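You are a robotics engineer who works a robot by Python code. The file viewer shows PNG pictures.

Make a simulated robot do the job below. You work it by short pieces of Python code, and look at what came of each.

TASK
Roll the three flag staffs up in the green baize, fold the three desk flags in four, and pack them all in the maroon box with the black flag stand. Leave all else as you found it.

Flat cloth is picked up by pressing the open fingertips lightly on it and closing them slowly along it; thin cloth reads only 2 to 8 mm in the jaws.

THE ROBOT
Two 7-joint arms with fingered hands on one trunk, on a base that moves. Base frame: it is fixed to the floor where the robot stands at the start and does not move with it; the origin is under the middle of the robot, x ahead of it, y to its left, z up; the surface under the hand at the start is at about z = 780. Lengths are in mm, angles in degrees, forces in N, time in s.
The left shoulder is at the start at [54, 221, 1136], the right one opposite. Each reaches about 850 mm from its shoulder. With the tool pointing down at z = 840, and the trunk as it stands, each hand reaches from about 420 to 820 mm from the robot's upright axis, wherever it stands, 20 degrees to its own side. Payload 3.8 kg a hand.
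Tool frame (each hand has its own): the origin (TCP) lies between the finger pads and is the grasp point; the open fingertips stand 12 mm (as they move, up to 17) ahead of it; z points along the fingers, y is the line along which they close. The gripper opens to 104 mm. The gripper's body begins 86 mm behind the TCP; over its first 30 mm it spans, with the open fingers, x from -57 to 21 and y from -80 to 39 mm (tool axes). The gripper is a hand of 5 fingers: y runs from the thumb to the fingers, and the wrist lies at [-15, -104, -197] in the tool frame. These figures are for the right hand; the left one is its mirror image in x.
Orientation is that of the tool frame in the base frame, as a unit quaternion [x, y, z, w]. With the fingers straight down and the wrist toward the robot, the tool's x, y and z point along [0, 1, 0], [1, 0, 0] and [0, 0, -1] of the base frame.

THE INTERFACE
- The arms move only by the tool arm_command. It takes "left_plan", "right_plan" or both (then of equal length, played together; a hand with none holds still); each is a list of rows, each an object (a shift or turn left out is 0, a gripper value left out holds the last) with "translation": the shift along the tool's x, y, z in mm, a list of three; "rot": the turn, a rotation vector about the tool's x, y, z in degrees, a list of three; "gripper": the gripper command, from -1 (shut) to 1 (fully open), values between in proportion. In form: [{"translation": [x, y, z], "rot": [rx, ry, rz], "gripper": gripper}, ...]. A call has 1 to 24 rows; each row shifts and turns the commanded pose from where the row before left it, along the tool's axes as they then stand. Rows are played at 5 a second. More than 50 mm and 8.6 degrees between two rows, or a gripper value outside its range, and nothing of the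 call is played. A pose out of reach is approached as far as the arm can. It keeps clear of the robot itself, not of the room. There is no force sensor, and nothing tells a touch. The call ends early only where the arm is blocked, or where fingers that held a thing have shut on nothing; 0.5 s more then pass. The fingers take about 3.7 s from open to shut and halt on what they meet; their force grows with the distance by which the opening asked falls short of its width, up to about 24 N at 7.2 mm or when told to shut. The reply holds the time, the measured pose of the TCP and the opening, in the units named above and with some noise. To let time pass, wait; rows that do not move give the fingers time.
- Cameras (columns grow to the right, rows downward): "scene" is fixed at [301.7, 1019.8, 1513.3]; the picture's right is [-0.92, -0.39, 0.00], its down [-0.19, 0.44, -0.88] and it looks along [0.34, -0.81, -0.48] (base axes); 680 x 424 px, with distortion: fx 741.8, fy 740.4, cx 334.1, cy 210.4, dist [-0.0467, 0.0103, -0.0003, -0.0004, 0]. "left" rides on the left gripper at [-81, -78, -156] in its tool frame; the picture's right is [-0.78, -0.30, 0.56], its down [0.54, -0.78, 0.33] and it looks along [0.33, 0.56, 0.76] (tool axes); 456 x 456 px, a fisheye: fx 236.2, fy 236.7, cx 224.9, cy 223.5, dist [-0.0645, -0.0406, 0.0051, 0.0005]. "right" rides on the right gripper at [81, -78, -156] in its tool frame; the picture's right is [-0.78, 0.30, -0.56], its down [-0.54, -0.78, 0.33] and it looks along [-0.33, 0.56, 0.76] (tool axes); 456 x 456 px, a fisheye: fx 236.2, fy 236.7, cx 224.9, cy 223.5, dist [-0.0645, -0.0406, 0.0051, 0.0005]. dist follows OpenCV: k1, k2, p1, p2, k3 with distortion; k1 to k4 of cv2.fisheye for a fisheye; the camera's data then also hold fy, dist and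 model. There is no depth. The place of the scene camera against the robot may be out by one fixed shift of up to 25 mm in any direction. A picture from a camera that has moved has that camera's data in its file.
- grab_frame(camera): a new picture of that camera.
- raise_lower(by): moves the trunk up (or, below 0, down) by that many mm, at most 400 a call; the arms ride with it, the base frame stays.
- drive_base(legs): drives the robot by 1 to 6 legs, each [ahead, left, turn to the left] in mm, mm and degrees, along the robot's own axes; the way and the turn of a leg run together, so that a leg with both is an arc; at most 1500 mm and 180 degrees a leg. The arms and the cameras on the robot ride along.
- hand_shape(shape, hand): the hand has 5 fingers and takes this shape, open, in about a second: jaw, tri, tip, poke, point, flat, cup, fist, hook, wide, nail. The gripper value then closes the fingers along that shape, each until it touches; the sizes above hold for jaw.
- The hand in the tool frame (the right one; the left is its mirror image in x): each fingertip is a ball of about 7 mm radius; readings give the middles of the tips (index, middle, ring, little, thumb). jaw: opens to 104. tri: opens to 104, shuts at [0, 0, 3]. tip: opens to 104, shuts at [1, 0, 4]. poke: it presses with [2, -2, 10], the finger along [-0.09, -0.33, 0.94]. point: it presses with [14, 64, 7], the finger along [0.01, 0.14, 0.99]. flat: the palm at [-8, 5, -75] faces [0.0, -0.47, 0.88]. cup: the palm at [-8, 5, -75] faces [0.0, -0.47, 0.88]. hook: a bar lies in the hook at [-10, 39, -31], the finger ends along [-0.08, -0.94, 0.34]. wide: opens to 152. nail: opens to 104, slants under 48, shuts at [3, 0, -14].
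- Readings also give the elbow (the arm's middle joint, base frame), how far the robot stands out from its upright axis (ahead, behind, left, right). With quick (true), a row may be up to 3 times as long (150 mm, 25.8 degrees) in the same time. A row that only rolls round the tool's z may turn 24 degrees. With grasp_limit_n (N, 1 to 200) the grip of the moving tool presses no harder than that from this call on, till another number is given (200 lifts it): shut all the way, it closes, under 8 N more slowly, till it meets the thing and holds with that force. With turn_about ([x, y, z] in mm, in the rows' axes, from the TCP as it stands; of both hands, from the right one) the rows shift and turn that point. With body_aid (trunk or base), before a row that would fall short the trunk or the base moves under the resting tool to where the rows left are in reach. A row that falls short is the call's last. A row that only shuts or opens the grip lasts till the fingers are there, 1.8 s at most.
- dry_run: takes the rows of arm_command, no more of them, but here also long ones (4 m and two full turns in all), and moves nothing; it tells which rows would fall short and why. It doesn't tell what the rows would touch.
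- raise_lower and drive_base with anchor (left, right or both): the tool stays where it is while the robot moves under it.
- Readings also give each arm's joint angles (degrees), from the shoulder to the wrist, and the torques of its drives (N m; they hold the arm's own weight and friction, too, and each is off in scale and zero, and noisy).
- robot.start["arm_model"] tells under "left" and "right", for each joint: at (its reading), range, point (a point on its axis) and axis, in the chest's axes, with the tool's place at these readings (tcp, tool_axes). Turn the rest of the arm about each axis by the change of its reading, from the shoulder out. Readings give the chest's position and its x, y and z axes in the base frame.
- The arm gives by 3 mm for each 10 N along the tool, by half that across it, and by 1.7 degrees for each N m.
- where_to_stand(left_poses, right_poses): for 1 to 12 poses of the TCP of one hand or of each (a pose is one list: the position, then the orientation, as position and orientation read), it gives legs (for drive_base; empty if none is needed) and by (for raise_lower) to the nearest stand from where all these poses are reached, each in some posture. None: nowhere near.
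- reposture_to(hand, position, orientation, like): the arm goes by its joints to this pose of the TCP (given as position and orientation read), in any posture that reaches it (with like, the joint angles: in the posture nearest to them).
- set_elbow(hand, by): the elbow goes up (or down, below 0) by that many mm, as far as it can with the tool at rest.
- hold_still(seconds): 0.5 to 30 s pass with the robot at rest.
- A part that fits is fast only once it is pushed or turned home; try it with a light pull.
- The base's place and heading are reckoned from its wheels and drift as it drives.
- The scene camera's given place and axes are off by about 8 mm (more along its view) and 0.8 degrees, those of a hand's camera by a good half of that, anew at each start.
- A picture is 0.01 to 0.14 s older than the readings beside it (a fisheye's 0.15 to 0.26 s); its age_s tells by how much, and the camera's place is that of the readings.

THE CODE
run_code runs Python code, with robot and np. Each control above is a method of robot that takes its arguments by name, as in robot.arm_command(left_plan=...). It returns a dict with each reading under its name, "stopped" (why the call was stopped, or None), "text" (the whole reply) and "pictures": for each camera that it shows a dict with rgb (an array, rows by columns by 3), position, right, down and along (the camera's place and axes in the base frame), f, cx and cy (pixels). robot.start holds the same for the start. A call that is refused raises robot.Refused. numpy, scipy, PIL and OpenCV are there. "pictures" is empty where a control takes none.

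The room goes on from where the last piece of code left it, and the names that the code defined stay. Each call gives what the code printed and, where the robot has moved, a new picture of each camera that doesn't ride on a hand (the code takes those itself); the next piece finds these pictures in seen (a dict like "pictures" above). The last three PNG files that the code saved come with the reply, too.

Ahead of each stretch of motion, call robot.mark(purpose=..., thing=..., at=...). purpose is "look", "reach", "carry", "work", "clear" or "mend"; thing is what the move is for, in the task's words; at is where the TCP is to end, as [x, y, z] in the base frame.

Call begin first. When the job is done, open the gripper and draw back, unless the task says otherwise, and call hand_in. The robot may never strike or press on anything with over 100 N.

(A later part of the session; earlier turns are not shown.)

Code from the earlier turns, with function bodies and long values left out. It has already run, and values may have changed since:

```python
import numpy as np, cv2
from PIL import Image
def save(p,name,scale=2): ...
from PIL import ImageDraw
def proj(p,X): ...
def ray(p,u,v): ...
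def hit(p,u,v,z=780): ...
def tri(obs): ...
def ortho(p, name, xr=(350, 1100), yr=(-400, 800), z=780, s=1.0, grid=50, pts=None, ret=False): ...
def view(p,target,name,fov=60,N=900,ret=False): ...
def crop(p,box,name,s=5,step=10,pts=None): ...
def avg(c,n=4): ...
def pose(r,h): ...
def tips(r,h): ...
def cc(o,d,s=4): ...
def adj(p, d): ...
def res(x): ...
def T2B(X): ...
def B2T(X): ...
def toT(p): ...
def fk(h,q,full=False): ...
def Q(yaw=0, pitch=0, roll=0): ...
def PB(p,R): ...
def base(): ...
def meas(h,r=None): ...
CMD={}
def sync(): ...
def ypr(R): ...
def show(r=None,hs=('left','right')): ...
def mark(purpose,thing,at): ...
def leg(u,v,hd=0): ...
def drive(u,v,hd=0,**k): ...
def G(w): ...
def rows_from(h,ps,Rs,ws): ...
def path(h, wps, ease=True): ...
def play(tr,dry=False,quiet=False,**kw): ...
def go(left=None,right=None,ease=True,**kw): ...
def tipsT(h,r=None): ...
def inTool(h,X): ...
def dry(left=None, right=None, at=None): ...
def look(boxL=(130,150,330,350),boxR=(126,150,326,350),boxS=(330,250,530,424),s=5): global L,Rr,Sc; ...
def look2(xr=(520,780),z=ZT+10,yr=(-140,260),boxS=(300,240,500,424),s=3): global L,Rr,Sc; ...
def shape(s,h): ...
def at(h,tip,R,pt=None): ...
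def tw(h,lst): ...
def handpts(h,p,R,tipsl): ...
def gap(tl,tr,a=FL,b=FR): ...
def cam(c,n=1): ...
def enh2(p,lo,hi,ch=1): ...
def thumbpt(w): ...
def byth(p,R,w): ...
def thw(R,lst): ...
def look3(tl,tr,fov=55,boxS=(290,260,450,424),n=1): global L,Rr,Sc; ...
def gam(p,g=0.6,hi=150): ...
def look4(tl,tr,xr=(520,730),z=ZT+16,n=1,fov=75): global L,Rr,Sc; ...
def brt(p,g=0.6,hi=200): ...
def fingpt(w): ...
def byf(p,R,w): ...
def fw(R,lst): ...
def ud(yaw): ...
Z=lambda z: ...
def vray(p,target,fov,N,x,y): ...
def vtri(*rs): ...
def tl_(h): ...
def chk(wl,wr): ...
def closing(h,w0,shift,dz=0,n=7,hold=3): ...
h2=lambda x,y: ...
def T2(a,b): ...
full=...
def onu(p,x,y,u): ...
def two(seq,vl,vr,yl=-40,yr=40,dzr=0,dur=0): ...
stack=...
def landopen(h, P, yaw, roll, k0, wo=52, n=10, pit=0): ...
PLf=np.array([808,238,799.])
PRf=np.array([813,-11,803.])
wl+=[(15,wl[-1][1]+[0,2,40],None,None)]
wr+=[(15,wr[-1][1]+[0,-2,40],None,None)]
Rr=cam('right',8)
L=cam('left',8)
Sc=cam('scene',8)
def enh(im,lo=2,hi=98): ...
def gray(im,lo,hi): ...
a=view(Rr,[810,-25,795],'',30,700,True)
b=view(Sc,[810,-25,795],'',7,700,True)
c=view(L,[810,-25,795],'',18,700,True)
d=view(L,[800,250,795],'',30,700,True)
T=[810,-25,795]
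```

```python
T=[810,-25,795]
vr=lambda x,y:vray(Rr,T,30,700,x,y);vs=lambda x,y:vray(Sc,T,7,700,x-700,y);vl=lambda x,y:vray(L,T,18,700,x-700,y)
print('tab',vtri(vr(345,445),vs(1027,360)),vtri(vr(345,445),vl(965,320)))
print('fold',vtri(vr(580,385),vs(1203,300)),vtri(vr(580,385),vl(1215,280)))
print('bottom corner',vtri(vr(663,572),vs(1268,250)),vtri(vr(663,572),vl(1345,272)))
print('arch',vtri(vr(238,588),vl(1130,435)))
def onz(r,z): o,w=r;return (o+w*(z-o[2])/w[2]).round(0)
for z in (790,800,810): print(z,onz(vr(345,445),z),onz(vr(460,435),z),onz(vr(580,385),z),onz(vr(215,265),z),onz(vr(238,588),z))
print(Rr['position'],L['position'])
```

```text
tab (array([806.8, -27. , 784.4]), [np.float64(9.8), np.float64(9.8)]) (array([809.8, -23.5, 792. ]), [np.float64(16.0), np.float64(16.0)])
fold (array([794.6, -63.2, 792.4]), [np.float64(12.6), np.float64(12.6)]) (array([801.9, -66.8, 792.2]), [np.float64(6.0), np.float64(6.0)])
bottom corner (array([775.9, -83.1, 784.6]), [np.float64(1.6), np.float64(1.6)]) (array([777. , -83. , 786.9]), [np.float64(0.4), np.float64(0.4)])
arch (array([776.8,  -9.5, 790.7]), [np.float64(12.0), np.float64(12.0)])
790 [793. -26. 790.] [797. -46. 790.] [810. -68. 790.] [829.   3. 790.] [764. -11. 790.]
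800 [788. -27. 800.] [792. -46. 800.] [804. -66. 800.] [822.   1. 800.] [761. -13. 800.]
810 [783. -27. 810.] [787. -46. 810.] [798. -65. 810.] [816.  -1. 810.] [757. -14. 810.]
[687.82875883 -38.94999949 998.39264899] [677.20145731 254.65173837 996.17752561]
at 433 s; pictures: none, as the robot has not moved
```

```python
def vproj(p,target,fov,N,X):
    a=np.array(target,float)-p['position'];a/=np.linalg.norm(a)
    r=np.cross(a,[0,0,1.]);r/=np.linalg.norm(r);d=np.cross(a,r);t=np.tan(np.radians(fov/2))
    w=np.array(X,float)-p['position'];w=w/(w@a)
    return ((w@r+t)/(2*t)*(N-1),(w@d+t)/(2*t)*(N-1))
def epi(rays,views,name,zs=(785,795,805,815,825)):
    ims=[]
    cols=[(255,0,0),(0,0,255),(0,160,0),(255,0,255),(0,200,200),(0,0,0)]
    for p,T,fov,N in views:
        I=Image.fromarray(view(p,T,'',fov,N,True));D=ImageDraw.Draw(I)
        for r,c in zip(rays,cols):
            for i,z in enumerate(zs):
                x,y=vproj(p,T,fov,N,onz(r,z));s=4 if i==0 else 2
                D.ellipse([x-s,y-s,x+s,y+s],fill=c)
        ims.append(np.array(I))
    Image.fromarray(np.hstack(ims)).save(name)
epi([vr(345,445),vr(580,385),vr(238,588),vr(215,410),vr(470,200)],[(brt(Rr,1,230),T,30,600),(brt(Sc,1,200),T,7,600),(brt(L,1,230),T,18,600)],'s.png')
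```

```text
at 433 s; pictures: s.png
```

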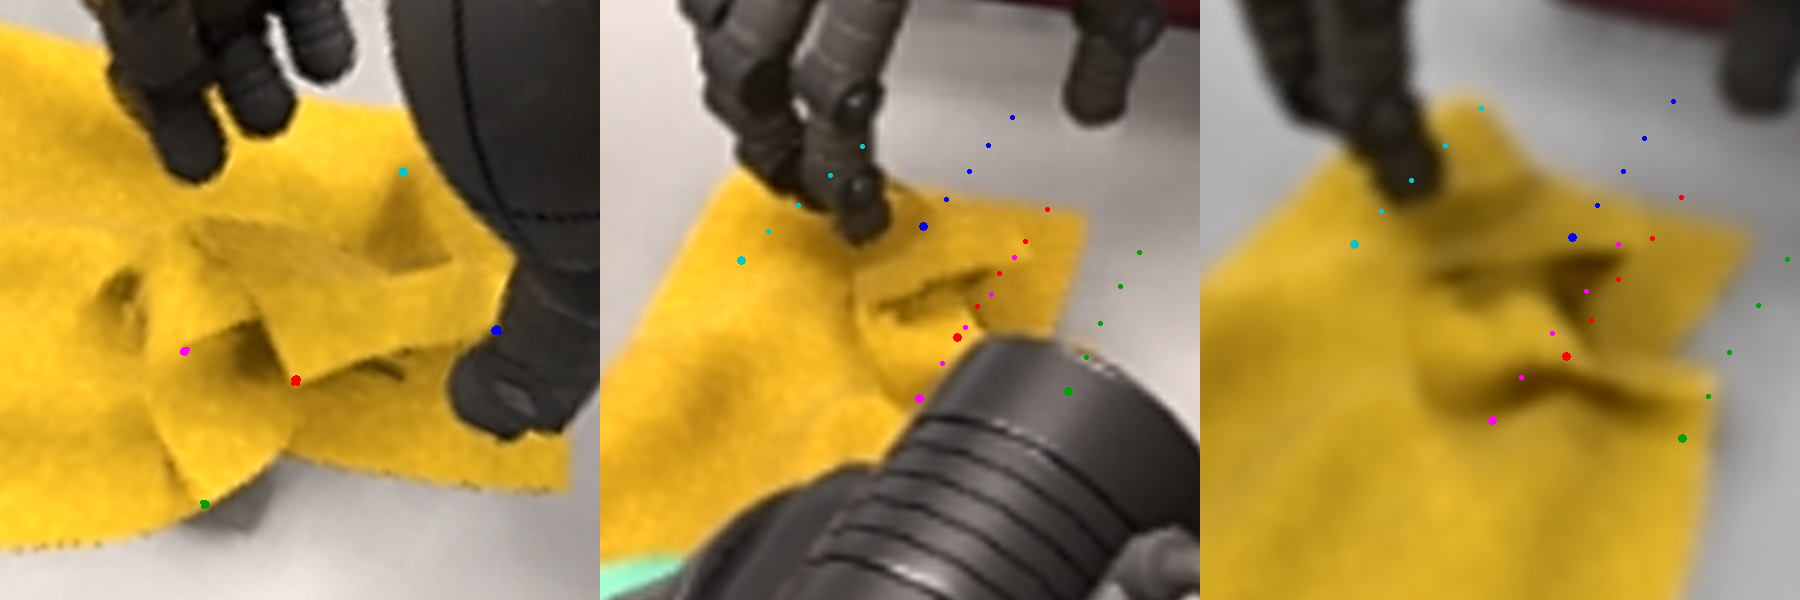

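```python
T2=[800,250,795]
vl2=lambda x,y:vray(L,T2,30,700,x,y)
rays=[vl2(400,525),vl2(215,355),vl2(360,272),vl2(440,483),vl2(175,235)]
epi(rays,[(brt(L,1,230),T2,30,800),(brt(Rr,1,230),T2,22,800)],'s.png')
for r_ in rays: print([onz(r_,z).tolist() for z in (785,795,805)])
```

```text
[[770.0, 242.0, 785.0], [765.0, 243.0, 795.0], [761.0, 243.0, 805.0]]
[[806.0, 275.0, 785.0], [800.0, 274.0, 795.0], [794.0, 273.0, 805.0]]
[[824.0, 247.0, 785.0], [817.0, 247.0, 795.0], [810.0, 248.0, 805.0]]
[[778.0, 235.0, 785.0], [773.0, 236.0, 795.0], [768.0, 237.0, 805.0]]
[[834.0, 284.0, 785.0], [827.0, 282.0, 795.0], [819.0, 281.0, 805.0]]
at 433 s; pictures: s.png
```

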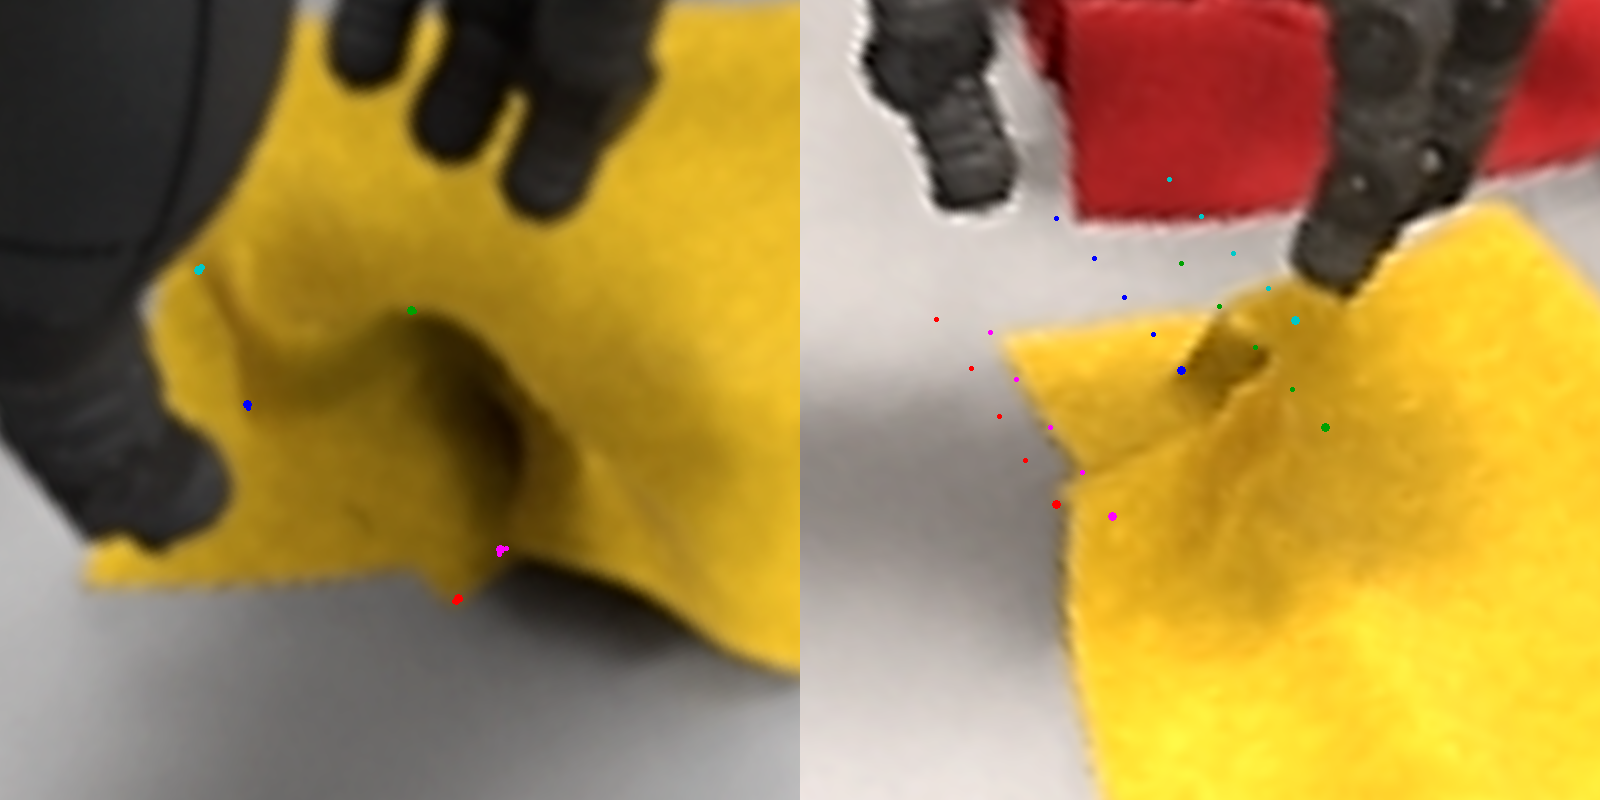

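```python
RLs=Q(-80,2.2,-1);w0=44
tL=np.array([789,254,790.])
PL0=byth(tL,RLs,w0)
RRe=Q(-6,30,4);we=44
tR0=np.array([762,-30,802.]);tR1=np.array([797,-33,800.])
print(PL0,byth(tR0,RRe,we),byth(tR1,RRe,we))
wl=[(7,PL0+Z(32),RLs,w0),(12,PL0,RLs,w0)]
wr=[(6,byth(tR0+[-4,0,22],RRe,we),Q(4,26,4),we),(9,byth(tR0,RRe,we),RRe,we),(12,byth(tR0+[10,-1,-1],RRe,we),RRe,we)]
if chk(wl,wr):
    mark('mend','yellow desk flag',byth(tR1,RRe,we))
    r=go(left=wl,right=wr)
    Rr=cam('right',3);L=cam('left',3);Sc=cam('scene',3)
    a=view(brt(Rr,.9,230),[795,-30,805],'',45,700,True);b=view(brt(L,.9,230),[790,240,790],'',45,700,True)
    Image.fromarray(np.hstack([b,a])).save('l.png')
    view(brt(Sc,.9,200),[795,-30,805],'s.png',8,700)
```

```text
[794.14515121 225.07165849 793.63021718] [786.14944321 -32.71356054 818.90978952] [821.14944321 -35.71356054 816.90978952]
min gap 179.0 reach True
Traceback (most recent call last):
  File "code165", line 11, in <module>
    r=go(left=wl,right=wr)
  File "code9", line 43, in go
    return play({h:path(h,w,ease) for h,w in (('left',left),('right',right)) if w},**kw)
  File "code9", line 34, in play
    r=robot.arm_command(**pl,**kw);ST['r']=r
Refused: row 3 steps farther than a row can; nothing moved
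at 433 s; pictures: scene
```

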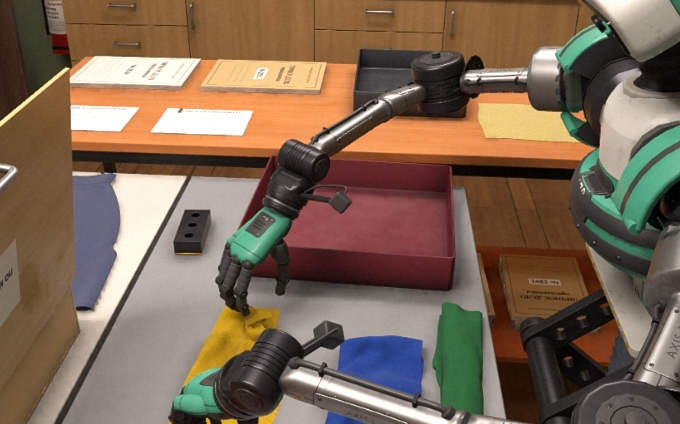

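```python
tL=np.array([789,254,789.]);PL0=byth(tL,RLs,w0)
wl=[(9,PL0+Z(32),RLs,w0),(15,PL0,RLs,w0)]
wr=[(9,byth(tR0+[-4,0,22],RRe,we),Q(2,27,4),we),(12,byth(tR0,RRe,we),RRe,we),(15,byth(tR0+[10,-1,-1],RRe,we),RRe,we)]
if chk(wl,wr):
    r=go(left=wl,right=wr)
    Rr=cam('right',3);L=cam('left',3);Sc=cam('scene',3)
    a=view(brt(Rr,.9,230),[795,-30,805],'',45,700,True);b=view(brt(L,.9,230),[790,240,790],'',45,700,True)
    Image.fromarray(np.hstack([b,a])).save('l.png')
    view(brt(Sc,.9,200),[795,-30,805],'s.png',8,700)
```

```text
min gap 179.0 reach True
t 436.6 stopped None base [ 2.143e+02 -1.910e+01 -1.000e-01] chest [ 228.  -20. 1143.] bow 8.2
left [795.4 225.1 795.2] [-79.7   2.2  -0.8] err [1.3 0.  2.6] w 44.5 q [66, 43, -58, 61, 103, -73, -74] elb [ 469.  382. 1025.]
   tips [[-5.8, 28.8, 4.0], [11.1, 29.8, 4.4], [26.8, 28.4, 1.6], [41.8, 31.2, -11.6], [0.2, -29.6, 3.4]] tq [12.6, 4.28, 5.63, 2.57, 0.38, 0.17, -0.22]
right [797.4 -34.7 817.4] [-6.  30.   4.2] err [ 1.3 -1.  -0.5] w 45.0 q [64, 28, -86, 101, -10, -75, 94] elb [ 493. -350.  983.]
   tips [[6.1, 28.7, 3.4], [-11.8, 29.6, 3.9], [-26.7, 30.2, 0.6], [-43.7, 32.2, -11.8], [0.5, -30.2, 3.5]] tq [13.04, -0.24, 7.2, 3.06, -1.08, -0.02, -0.09]
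at 437 s; pictures: scene, l.png, s.png
```

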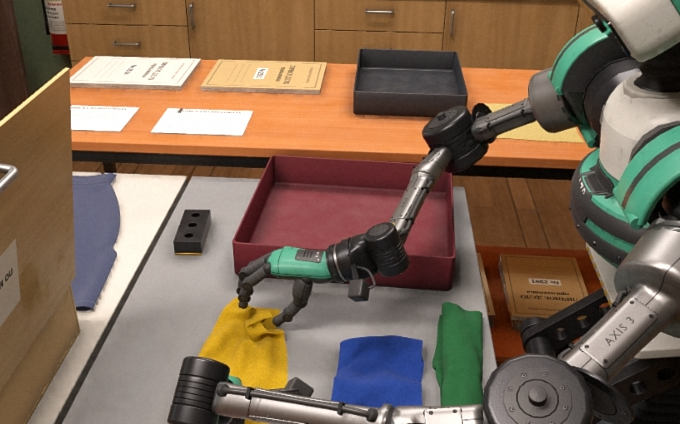

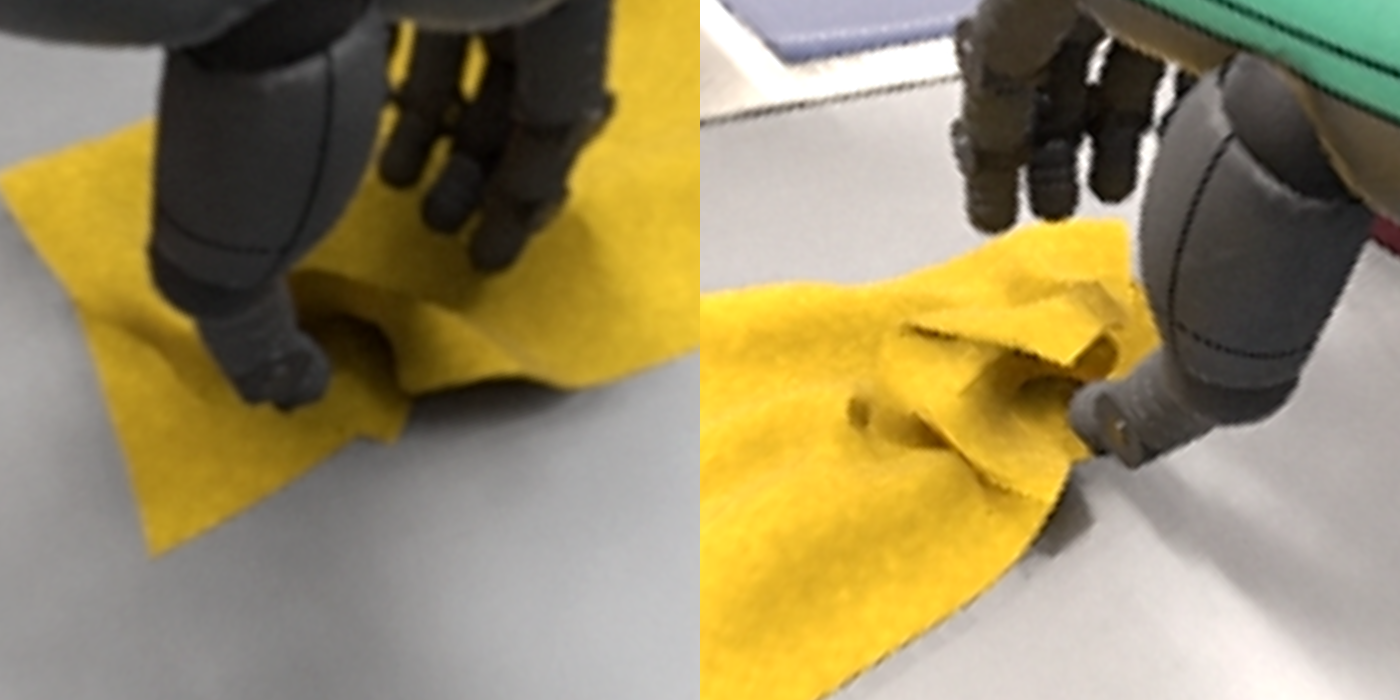

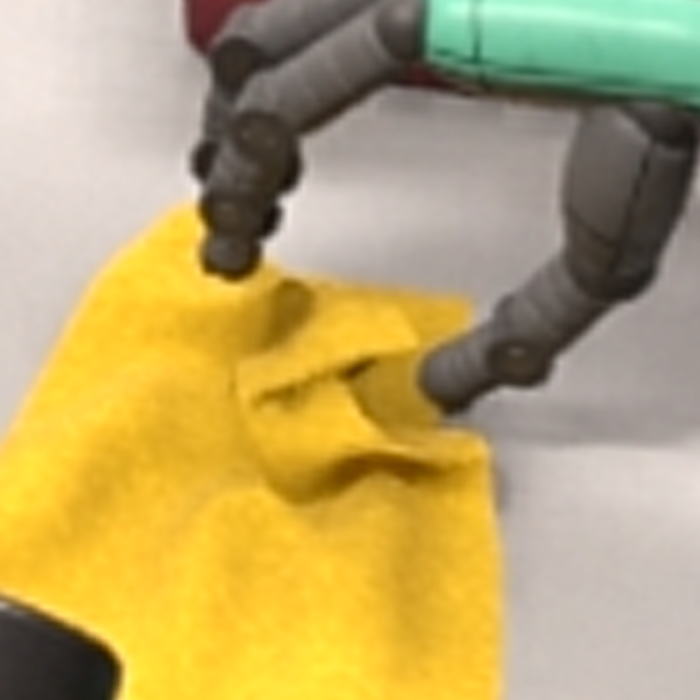

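```python
fL=PL0+RLs.apply(fingpt(w0))+Z(-1.2)
wl=[(1,byf(fL,RLs,w0),RLs,w0),(12,byf(fL,RLs,82),RLs,82),(18,None,None,82)]
tR1=np.array([797,-32,802.]);tR2=np.array([798,-32,815.])
wr=[(5,byth(tR1,RRe,we),RRe,we),(9,byth(tR1+[1,0,8],RRe,28),RRe,28),(15,byth(tR2,RRe,3),RRe,0),(18,None,None,0)]
if chk(wl,wr):
    r=go(left=wl,right=wr,ease=False,grasp_limit_n=16)
    Rr=cam('right',3);L=cam('left',3);Sc=cam('scene',3)
    a=view(brt(Rr,.9,230),[795,-30,805],'',45,700,True);b=view(brt(L,.9,230),[790,250,790],'',45,700,True)
    Image.fromarray(np.hstack([b,a])).save('l.png')
    view(brt(Sc,.9,200),[795,-30,805],'s.png',8,700)
    ortho(brt(L,.9,230),'r.png',(700,920),(-120,340),786,2,20)
```

```text
min gap 170.0 reach True
t 440.7 stopped None base [ 2.144e+02 -1.910e+01 -1.000e-01] chest [ 228.  -20. 1144.] bow 8.2
left [791.8 241.9 794.5] [-79.5   1.8  -0.8] err [ 0.9 -1.8  3.8] w 77.1 q [65, 44, -57, 61, 104, -74, -76] elb [ 464.  387. 1026.]
   tips [[-5.9, 42.8, 5.3], [11.2, 43.5, 3.6], [27.5, 39.5, 0.7], [42.9, 42.1, -11.8], [0.7, -47.4, 3.1]] tq [11.09, 3.73, 5.13, 1.77, 0.32, 0.19, -0.35]
right [804.7 -33.8 822. ] [-6.  30.   4.2] err [ 0.2 -0.9  0.3] w 0.0 q [65, 27, -85, 100, -9, -74, 94] elb [ 497. -347.  987.]
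   tips [[5.9, 4.3, 4.5], [-11.8, 1.8, 2.9], [-26.8, 2.9, 1.4], [-42.8, 4.8, -12.6], [-1.5, -4.5, 1.6]] tq [13.59, -0.27, 7.21, 2.87, -1.03, 0.04, -0.09]
at 441 s; pictures: scene, l.png, s.png, r.png
```

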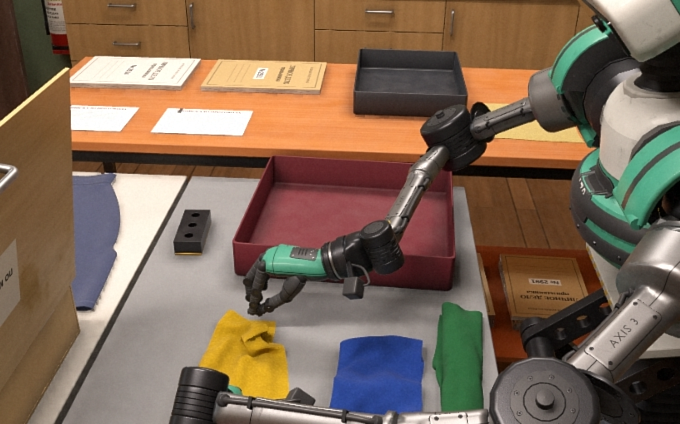

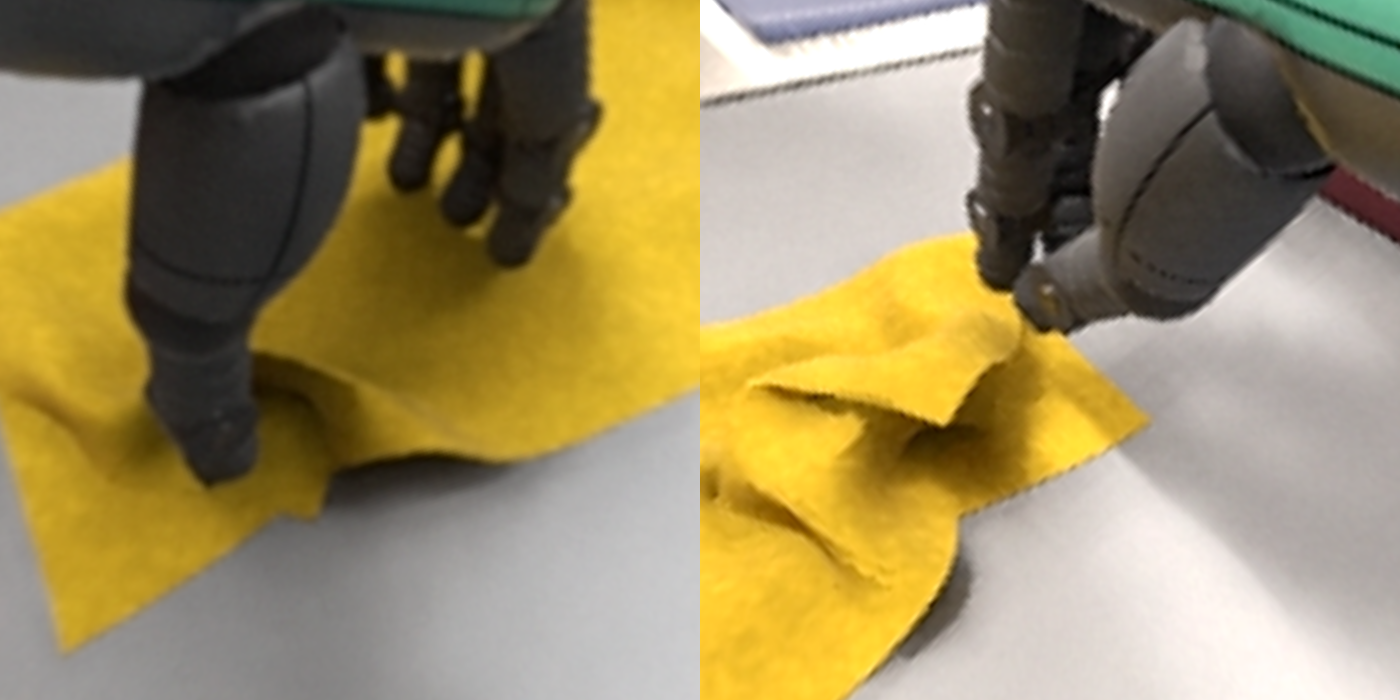

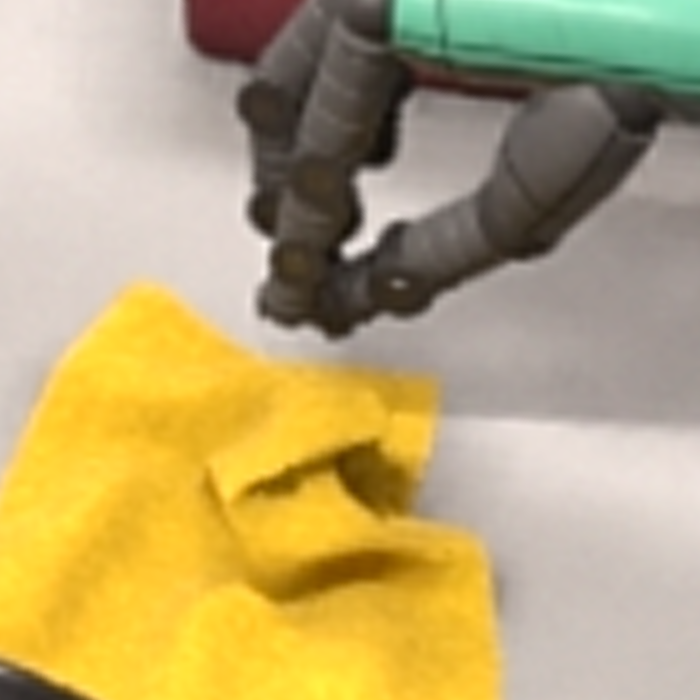

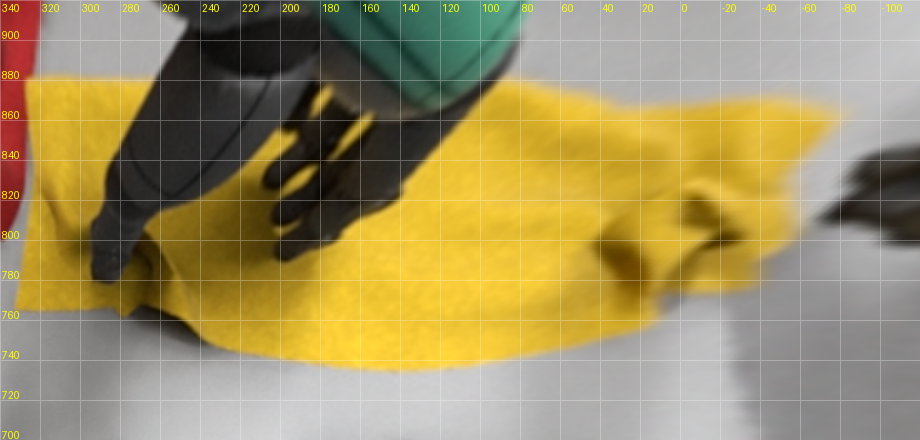

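```python
T=[795,-30,805]
r1=vray(Rr,T,45,700,245,425);r2=vray(Sc,T,8,700,385,440)
print('tab',vtri(r1,r2))
print('top edge pleat',vtri(vray(Rr,T,45,700,50,385),vray(Sc,T,8,700,225,500)))
print('bottom R',onz(vray(Rr,T,45,700,452,422),784))
T2=[790,250,790]
print('bottom L',onz(vray(L,T2,45,700,63,655),784),'ear tip',onz(vray(L,T2,45,700,320,518),784))
for z in (795,805): print(z,onz(vray(L,T2,45,700,258,355),z),onz(vray(L,T2,45,700,340,400),z),onz(vray(L,T2,45,700,335,470),z))
ortho(brt(Rr,.9,230),'r.png',(700,920),(-120,340),786,2,20)
view(brt(Rr,.9,230),[790,260,795],'s.png',30,700)
```

```text
tab (array([780.9,   3.5, 807.7]), [np.float64(1.5), np.float64(1.5)])
top edge pleat (array([811.9,  33.2, 808.9]), [np.float64(1.5), np.float64(1.5)])
bottom R [780. -50. 784.]
bottom L [765. 333. 784.] ear tip [761. 277. 784.]
795 [797. 270. 795.] [778. 261. 795.] [764. 271. 795.]
805 [791. 272. 805.] [773. 264. 805.] [760. 273. 805.]
at 441 s; pictures: r.png, s.png
```

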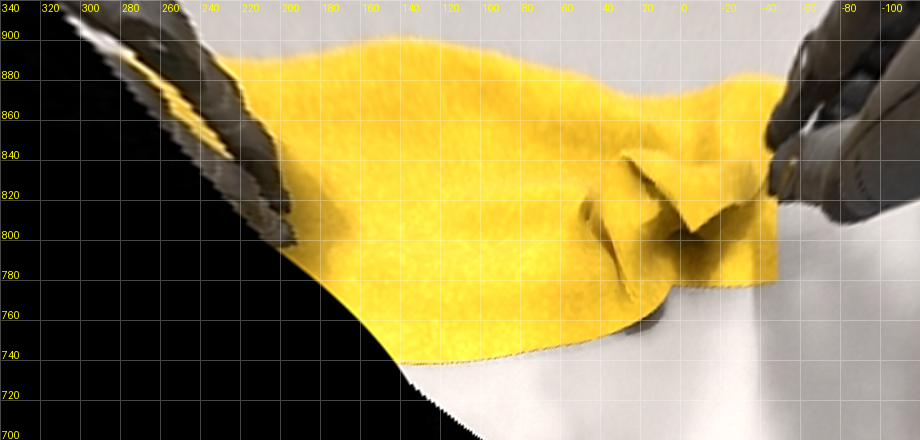

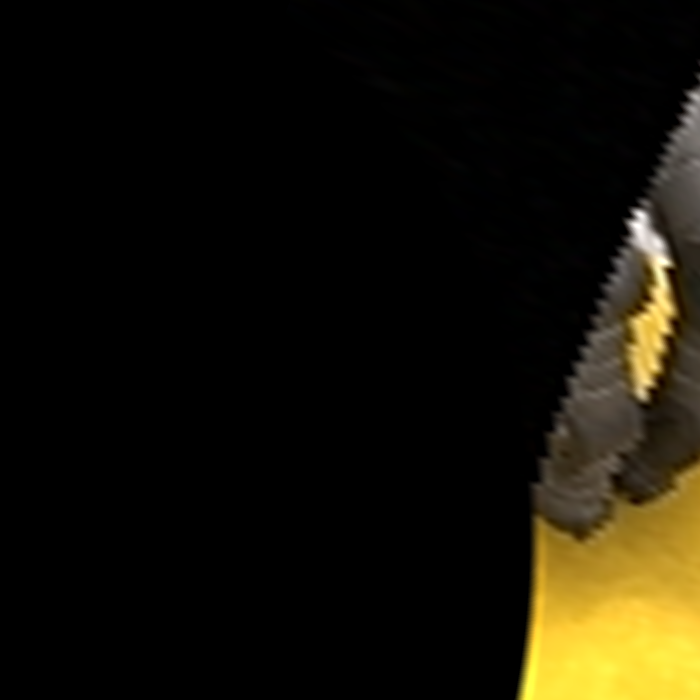

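```python
a0=np.array([762,-10,812.]);a1=np.array([770,-2,801.]);a2=np.array([797,-1,801.]);a3=np.array([798,-1,813.])
wr=[(8,byth(a0,RRe,44),RRe,44),(11,byth(a1,RRe,44),RRe,44),(16,byth(a2,RRe,44),RRe,44),(20,byth(a2+[1,0,7],RRe,26),RRe,26),(25,byth(a3,RRe,3),RRe,0),(28,None,None,0)]
if chk(None,wr):
    mark('mend','yellow desk flag',byth(a3,RRe,3))
    r=go(right=wr,grasp_limit_n=16)
    Rr=cam('right',3);L=cam('left',3);Sc=cam('scene',3)
    a=view(brt(Rr,.9,230),[795,0,805],'',45,700,True);b=view(brt(Sc,.9,200),[795,0,805],'',8,700,True)
    Image.fromarray(np.hstack([b,a])).save('l.png')
```

```text
min gap 154.0 reach True
t 447.3 stopped None base [ 2.144e+02 -1.910e+01 -1.000e-01] chest [ 228.  -20. 1144.] bow 8.2
right [804.5  -2.2 819.4] [-5.9 30.1  4.3] err [-0.  -0.3 -0.3] w 4.9 q [64, 21, -85, 96, -10, -76, 94] elb [ 503. -319.  980.]
   tips [[6.9, 8.7, 3.6], [-10.5, 8.2, 2.8], [-27.1, 4.1, -0.5], [-42.7, 6.5, -11.3], [-1.0, -1.3, 0.2]] tq [13.52, -1.03, 7.12, 2.88, -1.06, 0.06, -0.08]
at 447 s; pictures: scene, l.png
```

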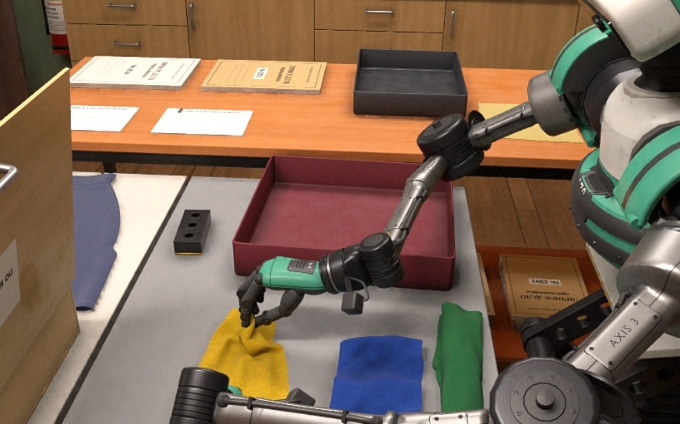

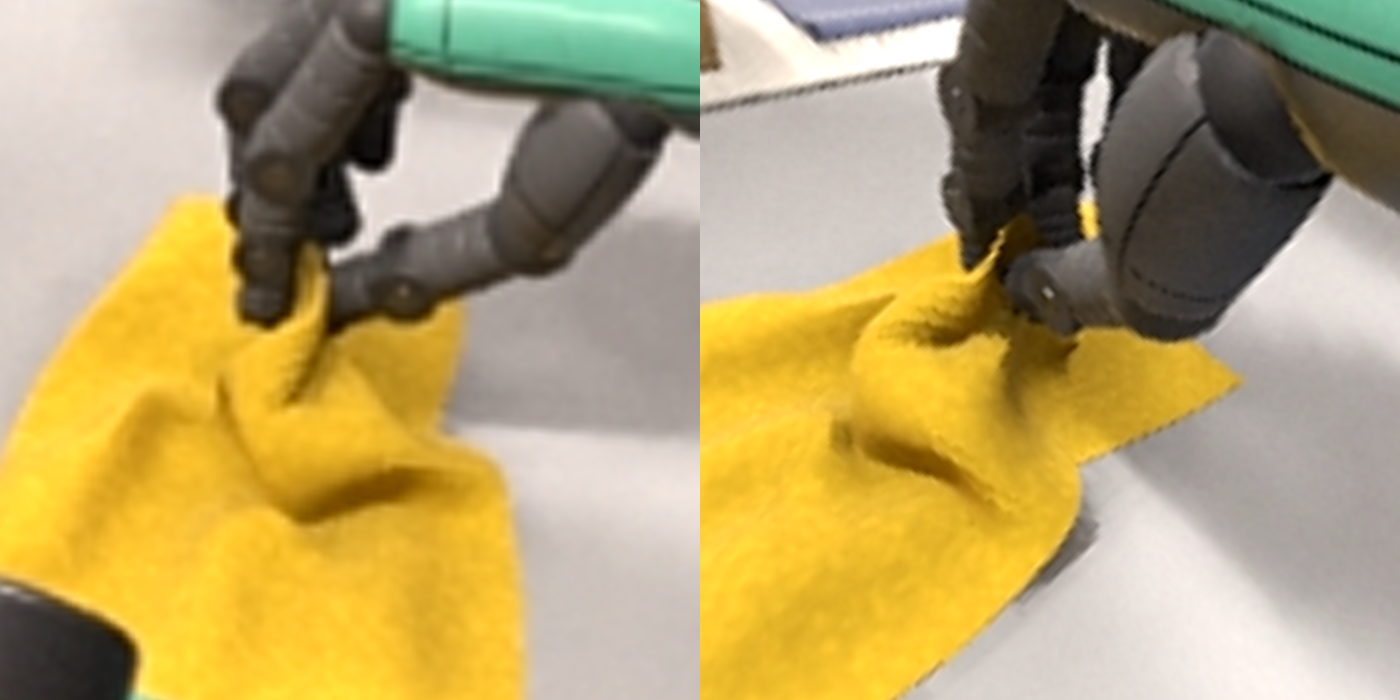

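```python
Rp=Q(-80,10,-1)
tl=np.array([786,287,797.])
wl=[(3,byth(tl,Q(-80,8,-1),78),Q(-80,8,-1),78),(12,byth(tl+[2,-3,0],Q(-80,7,-1),34),Q(-80,7,-1),34),(19,byth(tl+[3,-8,-1],Q(-80,3,-1),3),Q(-80,3,-1),0),(22,None,None,0)]
r=go(left=wl,ease=False,grasp_limit_n=16)
p=CMD['left'][0]
wl=[(4,p+[0,0,10],None,0),(12,[792,273,820],Q(-70,0,-1),0)]
wr=[(4,[800,-8,840],Q(4,28,4),0),(12,[792,-20,872],Q(38,20,3),0)]
if chk(wl,wr):
    r=go(left=wl,right=wr)
    Rr=cam('right',3);L=cam('left',3);Sc=cam('scene',3)
    full(Rr,'r.png',.9);full(L,'l.png',.9)
    ortho(brt(L,.9,230),'a.png',(700,920),(-100,360),786,2,20);ortho(brt(Rr,.9,230),'b.png',(700,920),(-100,360),786,2,20)
    stack(['a.png','b.png'],'s.png')
```

```text
t 452.2 stopped None base [ 2.144e+02 -1.910e+01 -1.000e-01] chest [ 228.  -20. 1144.] bow 8.2
left [791.2 269.7 799.1] [-79.8   3.1  -0.7] err [ 0.6 -0.5  0.1] w 0.0 q [65, 46, -55, 58, 105, -77, -80] elb [ 461.  393. 1028.]
   tips [[-11.3, 2.8, 3.7], [10.6, 4.0, 5.7], [26.2, 0.3, 0.5], [43.0, 1.4, -11.6], [-1.6, -9.4, 3.9]] tq [14.84, 4.91, 6.61, 2.95, 0.7, 0.04, -0.21]
min gap 187.0 reach True
t 455.2 stopped None base [ 2.144e+02 -1.910e+01 -1.000e-01] chest [ 228.  -20. 1144.] bow 8.2
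left [792.9 273.2 820. ] [-69.8   0.2  -0.8] err [0.9 0.2 0. ] w 0.0 q [66, 51, -57, 67, 103, -70, -65] elb [ 446.  412. 1041.]
   tips [[-1.6, 1.7, 5.0], [10.7, 3.7, 5.9], [26.2, 0.3, 0.5], [43.0, 1.4, -11.6], [1.8, -9.9, 4.2]] tq [14.48, 5.3, 7.54, 2.28, 0.63, 0.27, -0.17]
right [792.8 -21.1 872. ] [38.1 20.1  3.2] err [ 0.8 -1.1  0. ] w 4.9 q [86, 42, -94, 102, 41, -29, 48] elb [ 500. -412. 1085.]
   tips [[6.9, 8.7, 3.6], [-10.5, 8.2, 2.8], [-27.1, 4.1, -0.5], [-42.7, 6.5, -11.3], [-1.0, -1.3, 0.2]] tq [14.58, 1.15, 8.5, 0.27, -0.23, 0.8, -0.13]
at 455 s; pictures: scene, r.png, l.png, s.png
```

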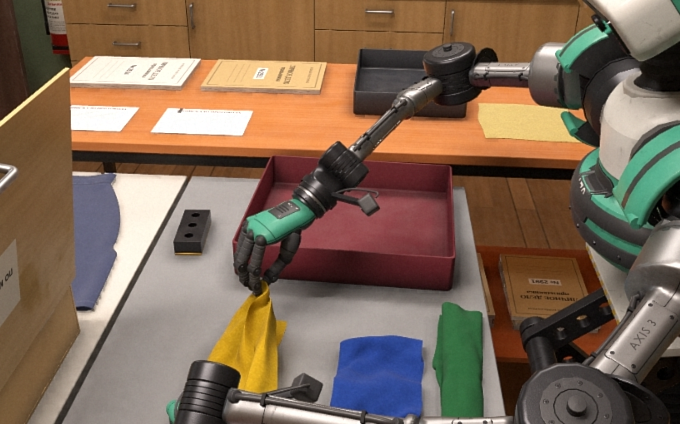

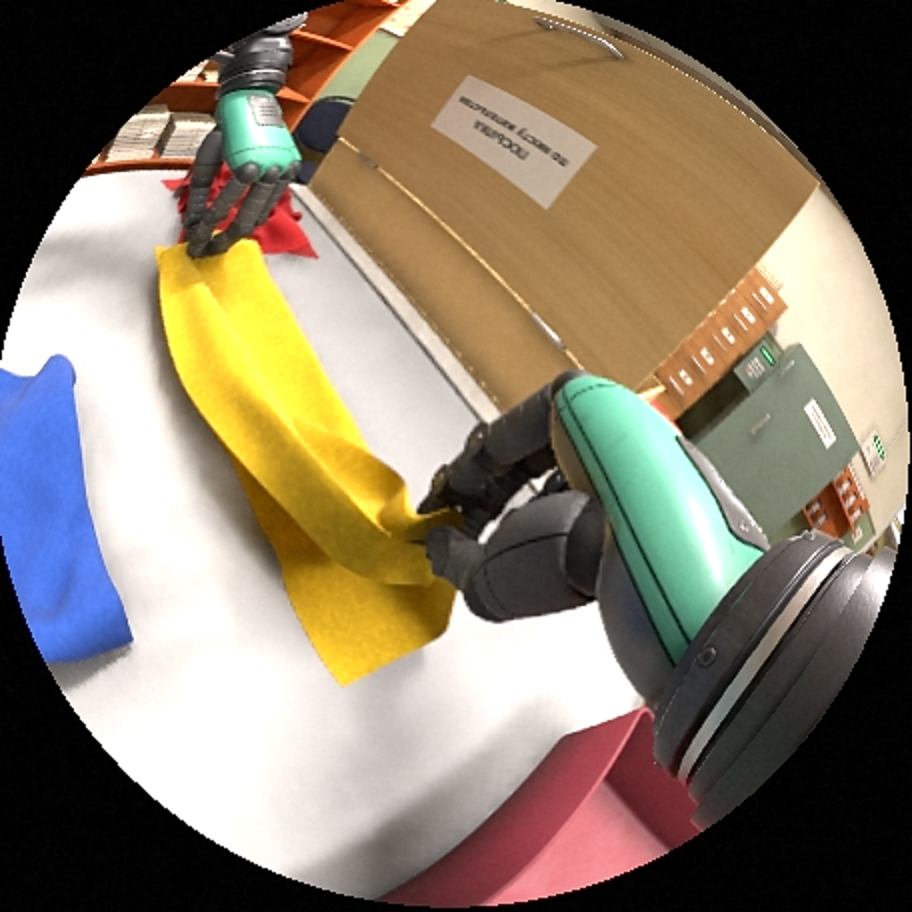

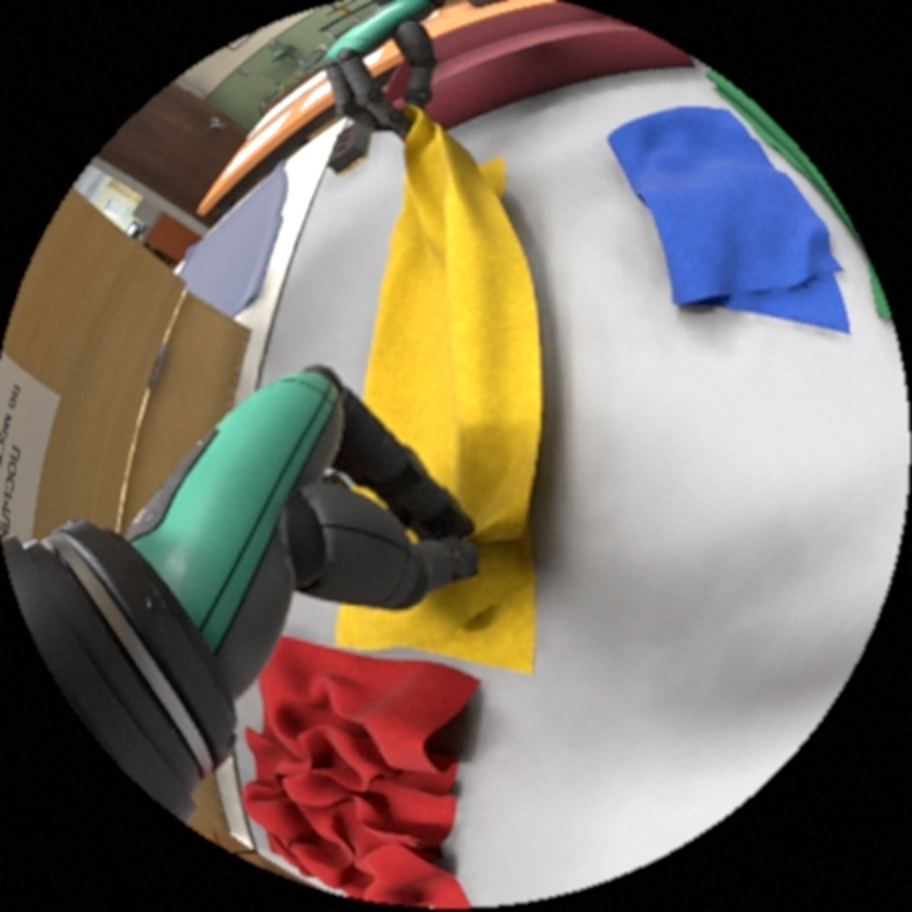

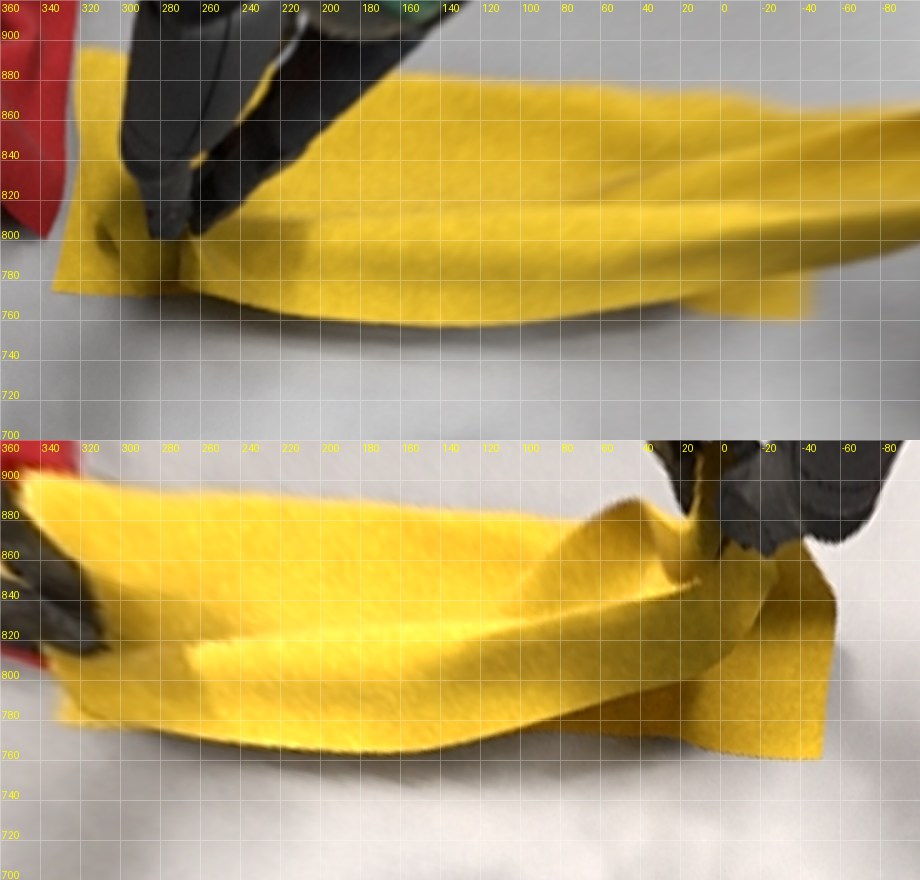

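```python
Rr=cam('right',6);L=cam('left',6);Sc=cam('scene',6)
a=view(brt(Rr,1,230),[790,-15,855],'',50,700,True);b=view(brt(Sc,1,200),[795,0,845],'',9,700,True);c=view(brt(L,1,230),[790,280,800],'',45,700,True);d=view(brt(L,1,230),[792,-10,850],'',30,700,True)
Image.fromarray(np.vstack([np.hstack([b,a]),np.hstack([c,d])])).save('l.png')
```

```text
at 455 s; pictures: l.png
```

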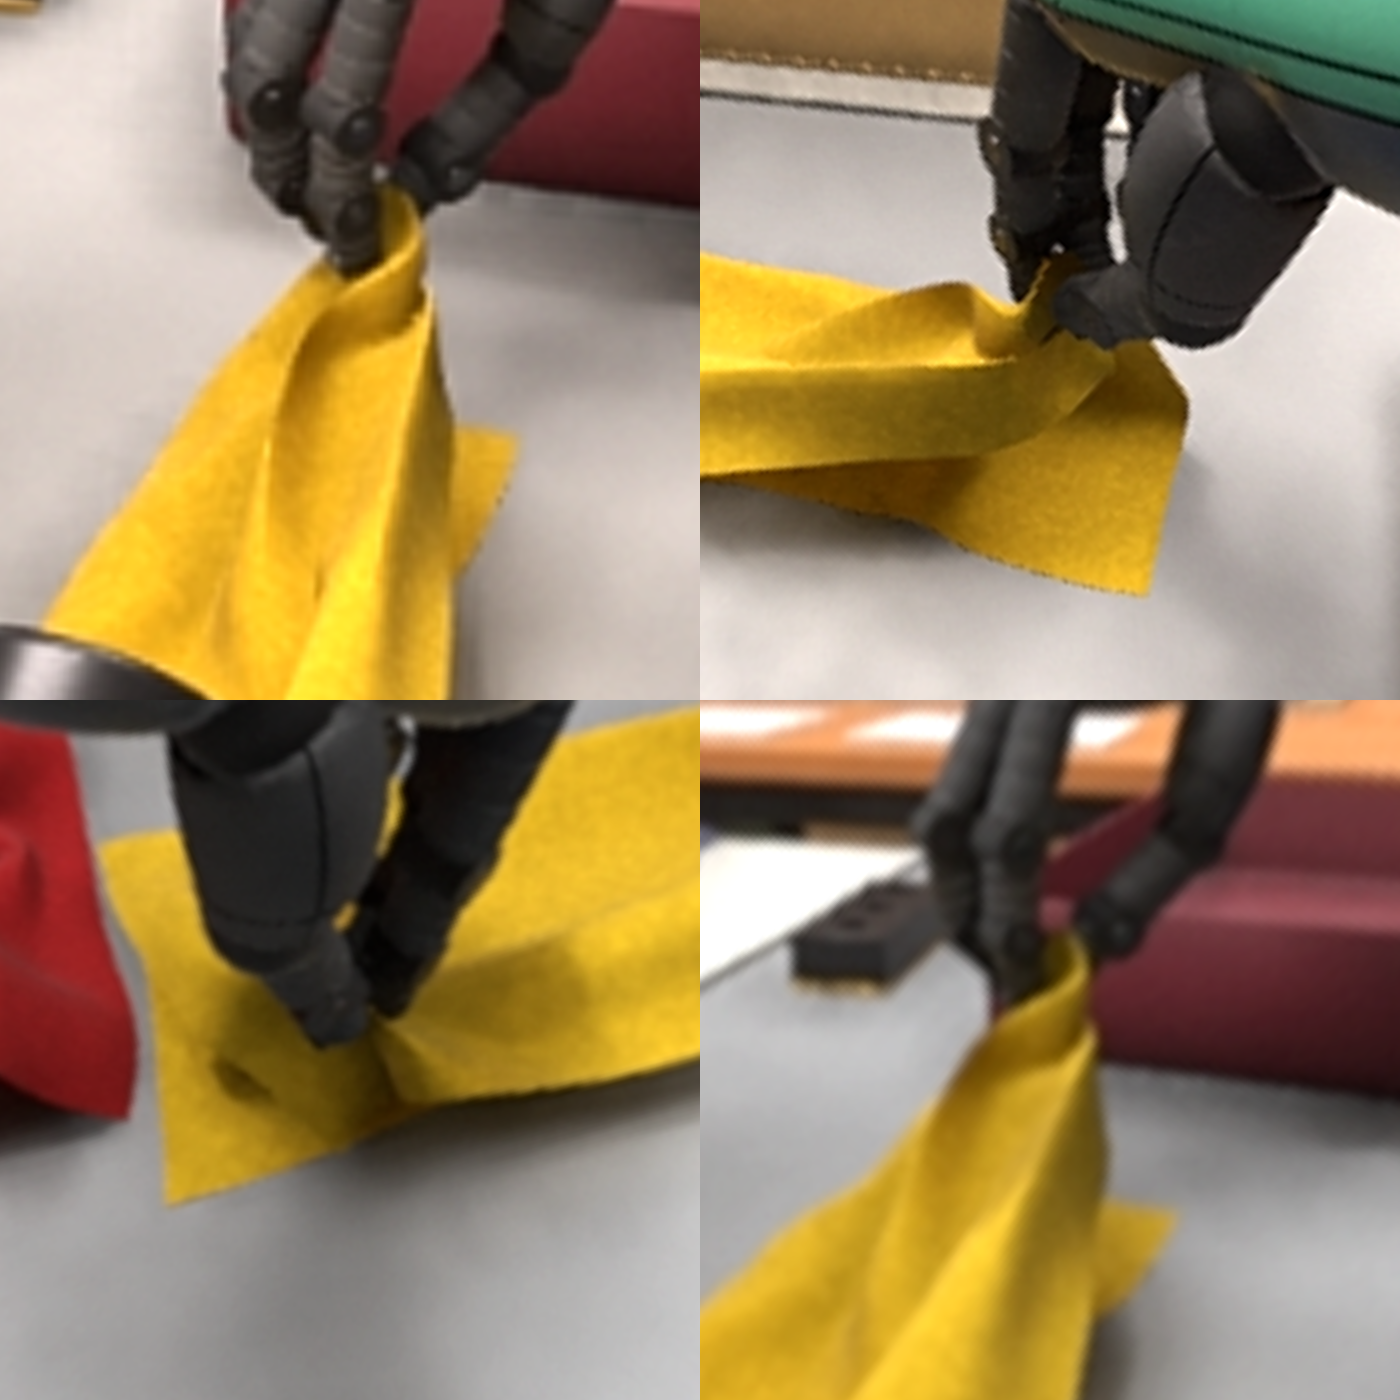

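```python
wl=[(5,[803,273,822],None,0),(12,[808,274,808],Q(-68,0,-1),0)]
wr=[(5,[820,-22,862],Q(38,18,3),0),(12,[829,-25,818],Q(40,14,3),0)]
if chk(wl,wr):
    mark('mend','yellow desk flag',[829,-25,818])
    r=go(left=wl,right=wr)
    Rr=cam('right',4);L=cam('left',4);Sc=cam('scene',3)
    a=view(brt(Rr,1,230),[810,-15,805],'',50,700,True);b=view(brt(Sc,1,200),[815,0,805],'',9,700,True)
    Image.fromarray(np.hstack([b,a])).save('l.png')
    ortho(brt(L,.9,230),'a.png',(700,920),(-100,360),786,2,20);ortho(brt(Rr,.9,230),'b.png',(700,920),(-100,360),786,2,20)
    stack(['a.png','b.png'],'s.png')
```

```text
min gap 240.0 reach True
t 458.2 stopped None base [ 2.144e+02 -1.910e+01 -1.000e-01] chest [ 228.  -20. 1144.] bow 8.2
left [809.  274.  808.2] [-68.1   0.1  -0.9] err [ 1.  -0.   0.2] w 0.0 q [66, 47, -57, 61, 102, -70, -67] elb [ 459.  399. 1036.]
   tips [[-1.6, 1.7, 5.0], [10.7, 3.7, 5.9], [26.2, 0.3, 0.5], [43.0, 1.4, -11.6], [1.8, -9.9, 4.2]] tq [14.8, 4.48, 6.93, 2.48, 0.51, 0.26, -0.26]
right [829.5 -25.9 817.2] [39.6 14.1  3.3] err [ 0.5 -0.9 -0.8] w 4.9 q [90, 33, -104, 85, 61, -22, 33] elb [ 526. -374. 1092.]
   tips [[6.9, 8.7, 3.6], [-9.9, 8.2, 3.0], [-27.1, 4.1, -0.5], [-42.7, 6.5, -11.3], [-1.0, -1.3, 0.2]] tq [16.27, 0.4, 8.36, -0.41, -0.19, 0.73, -0.11]
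at 458 s; pictures: scene, l.png, s.png
```

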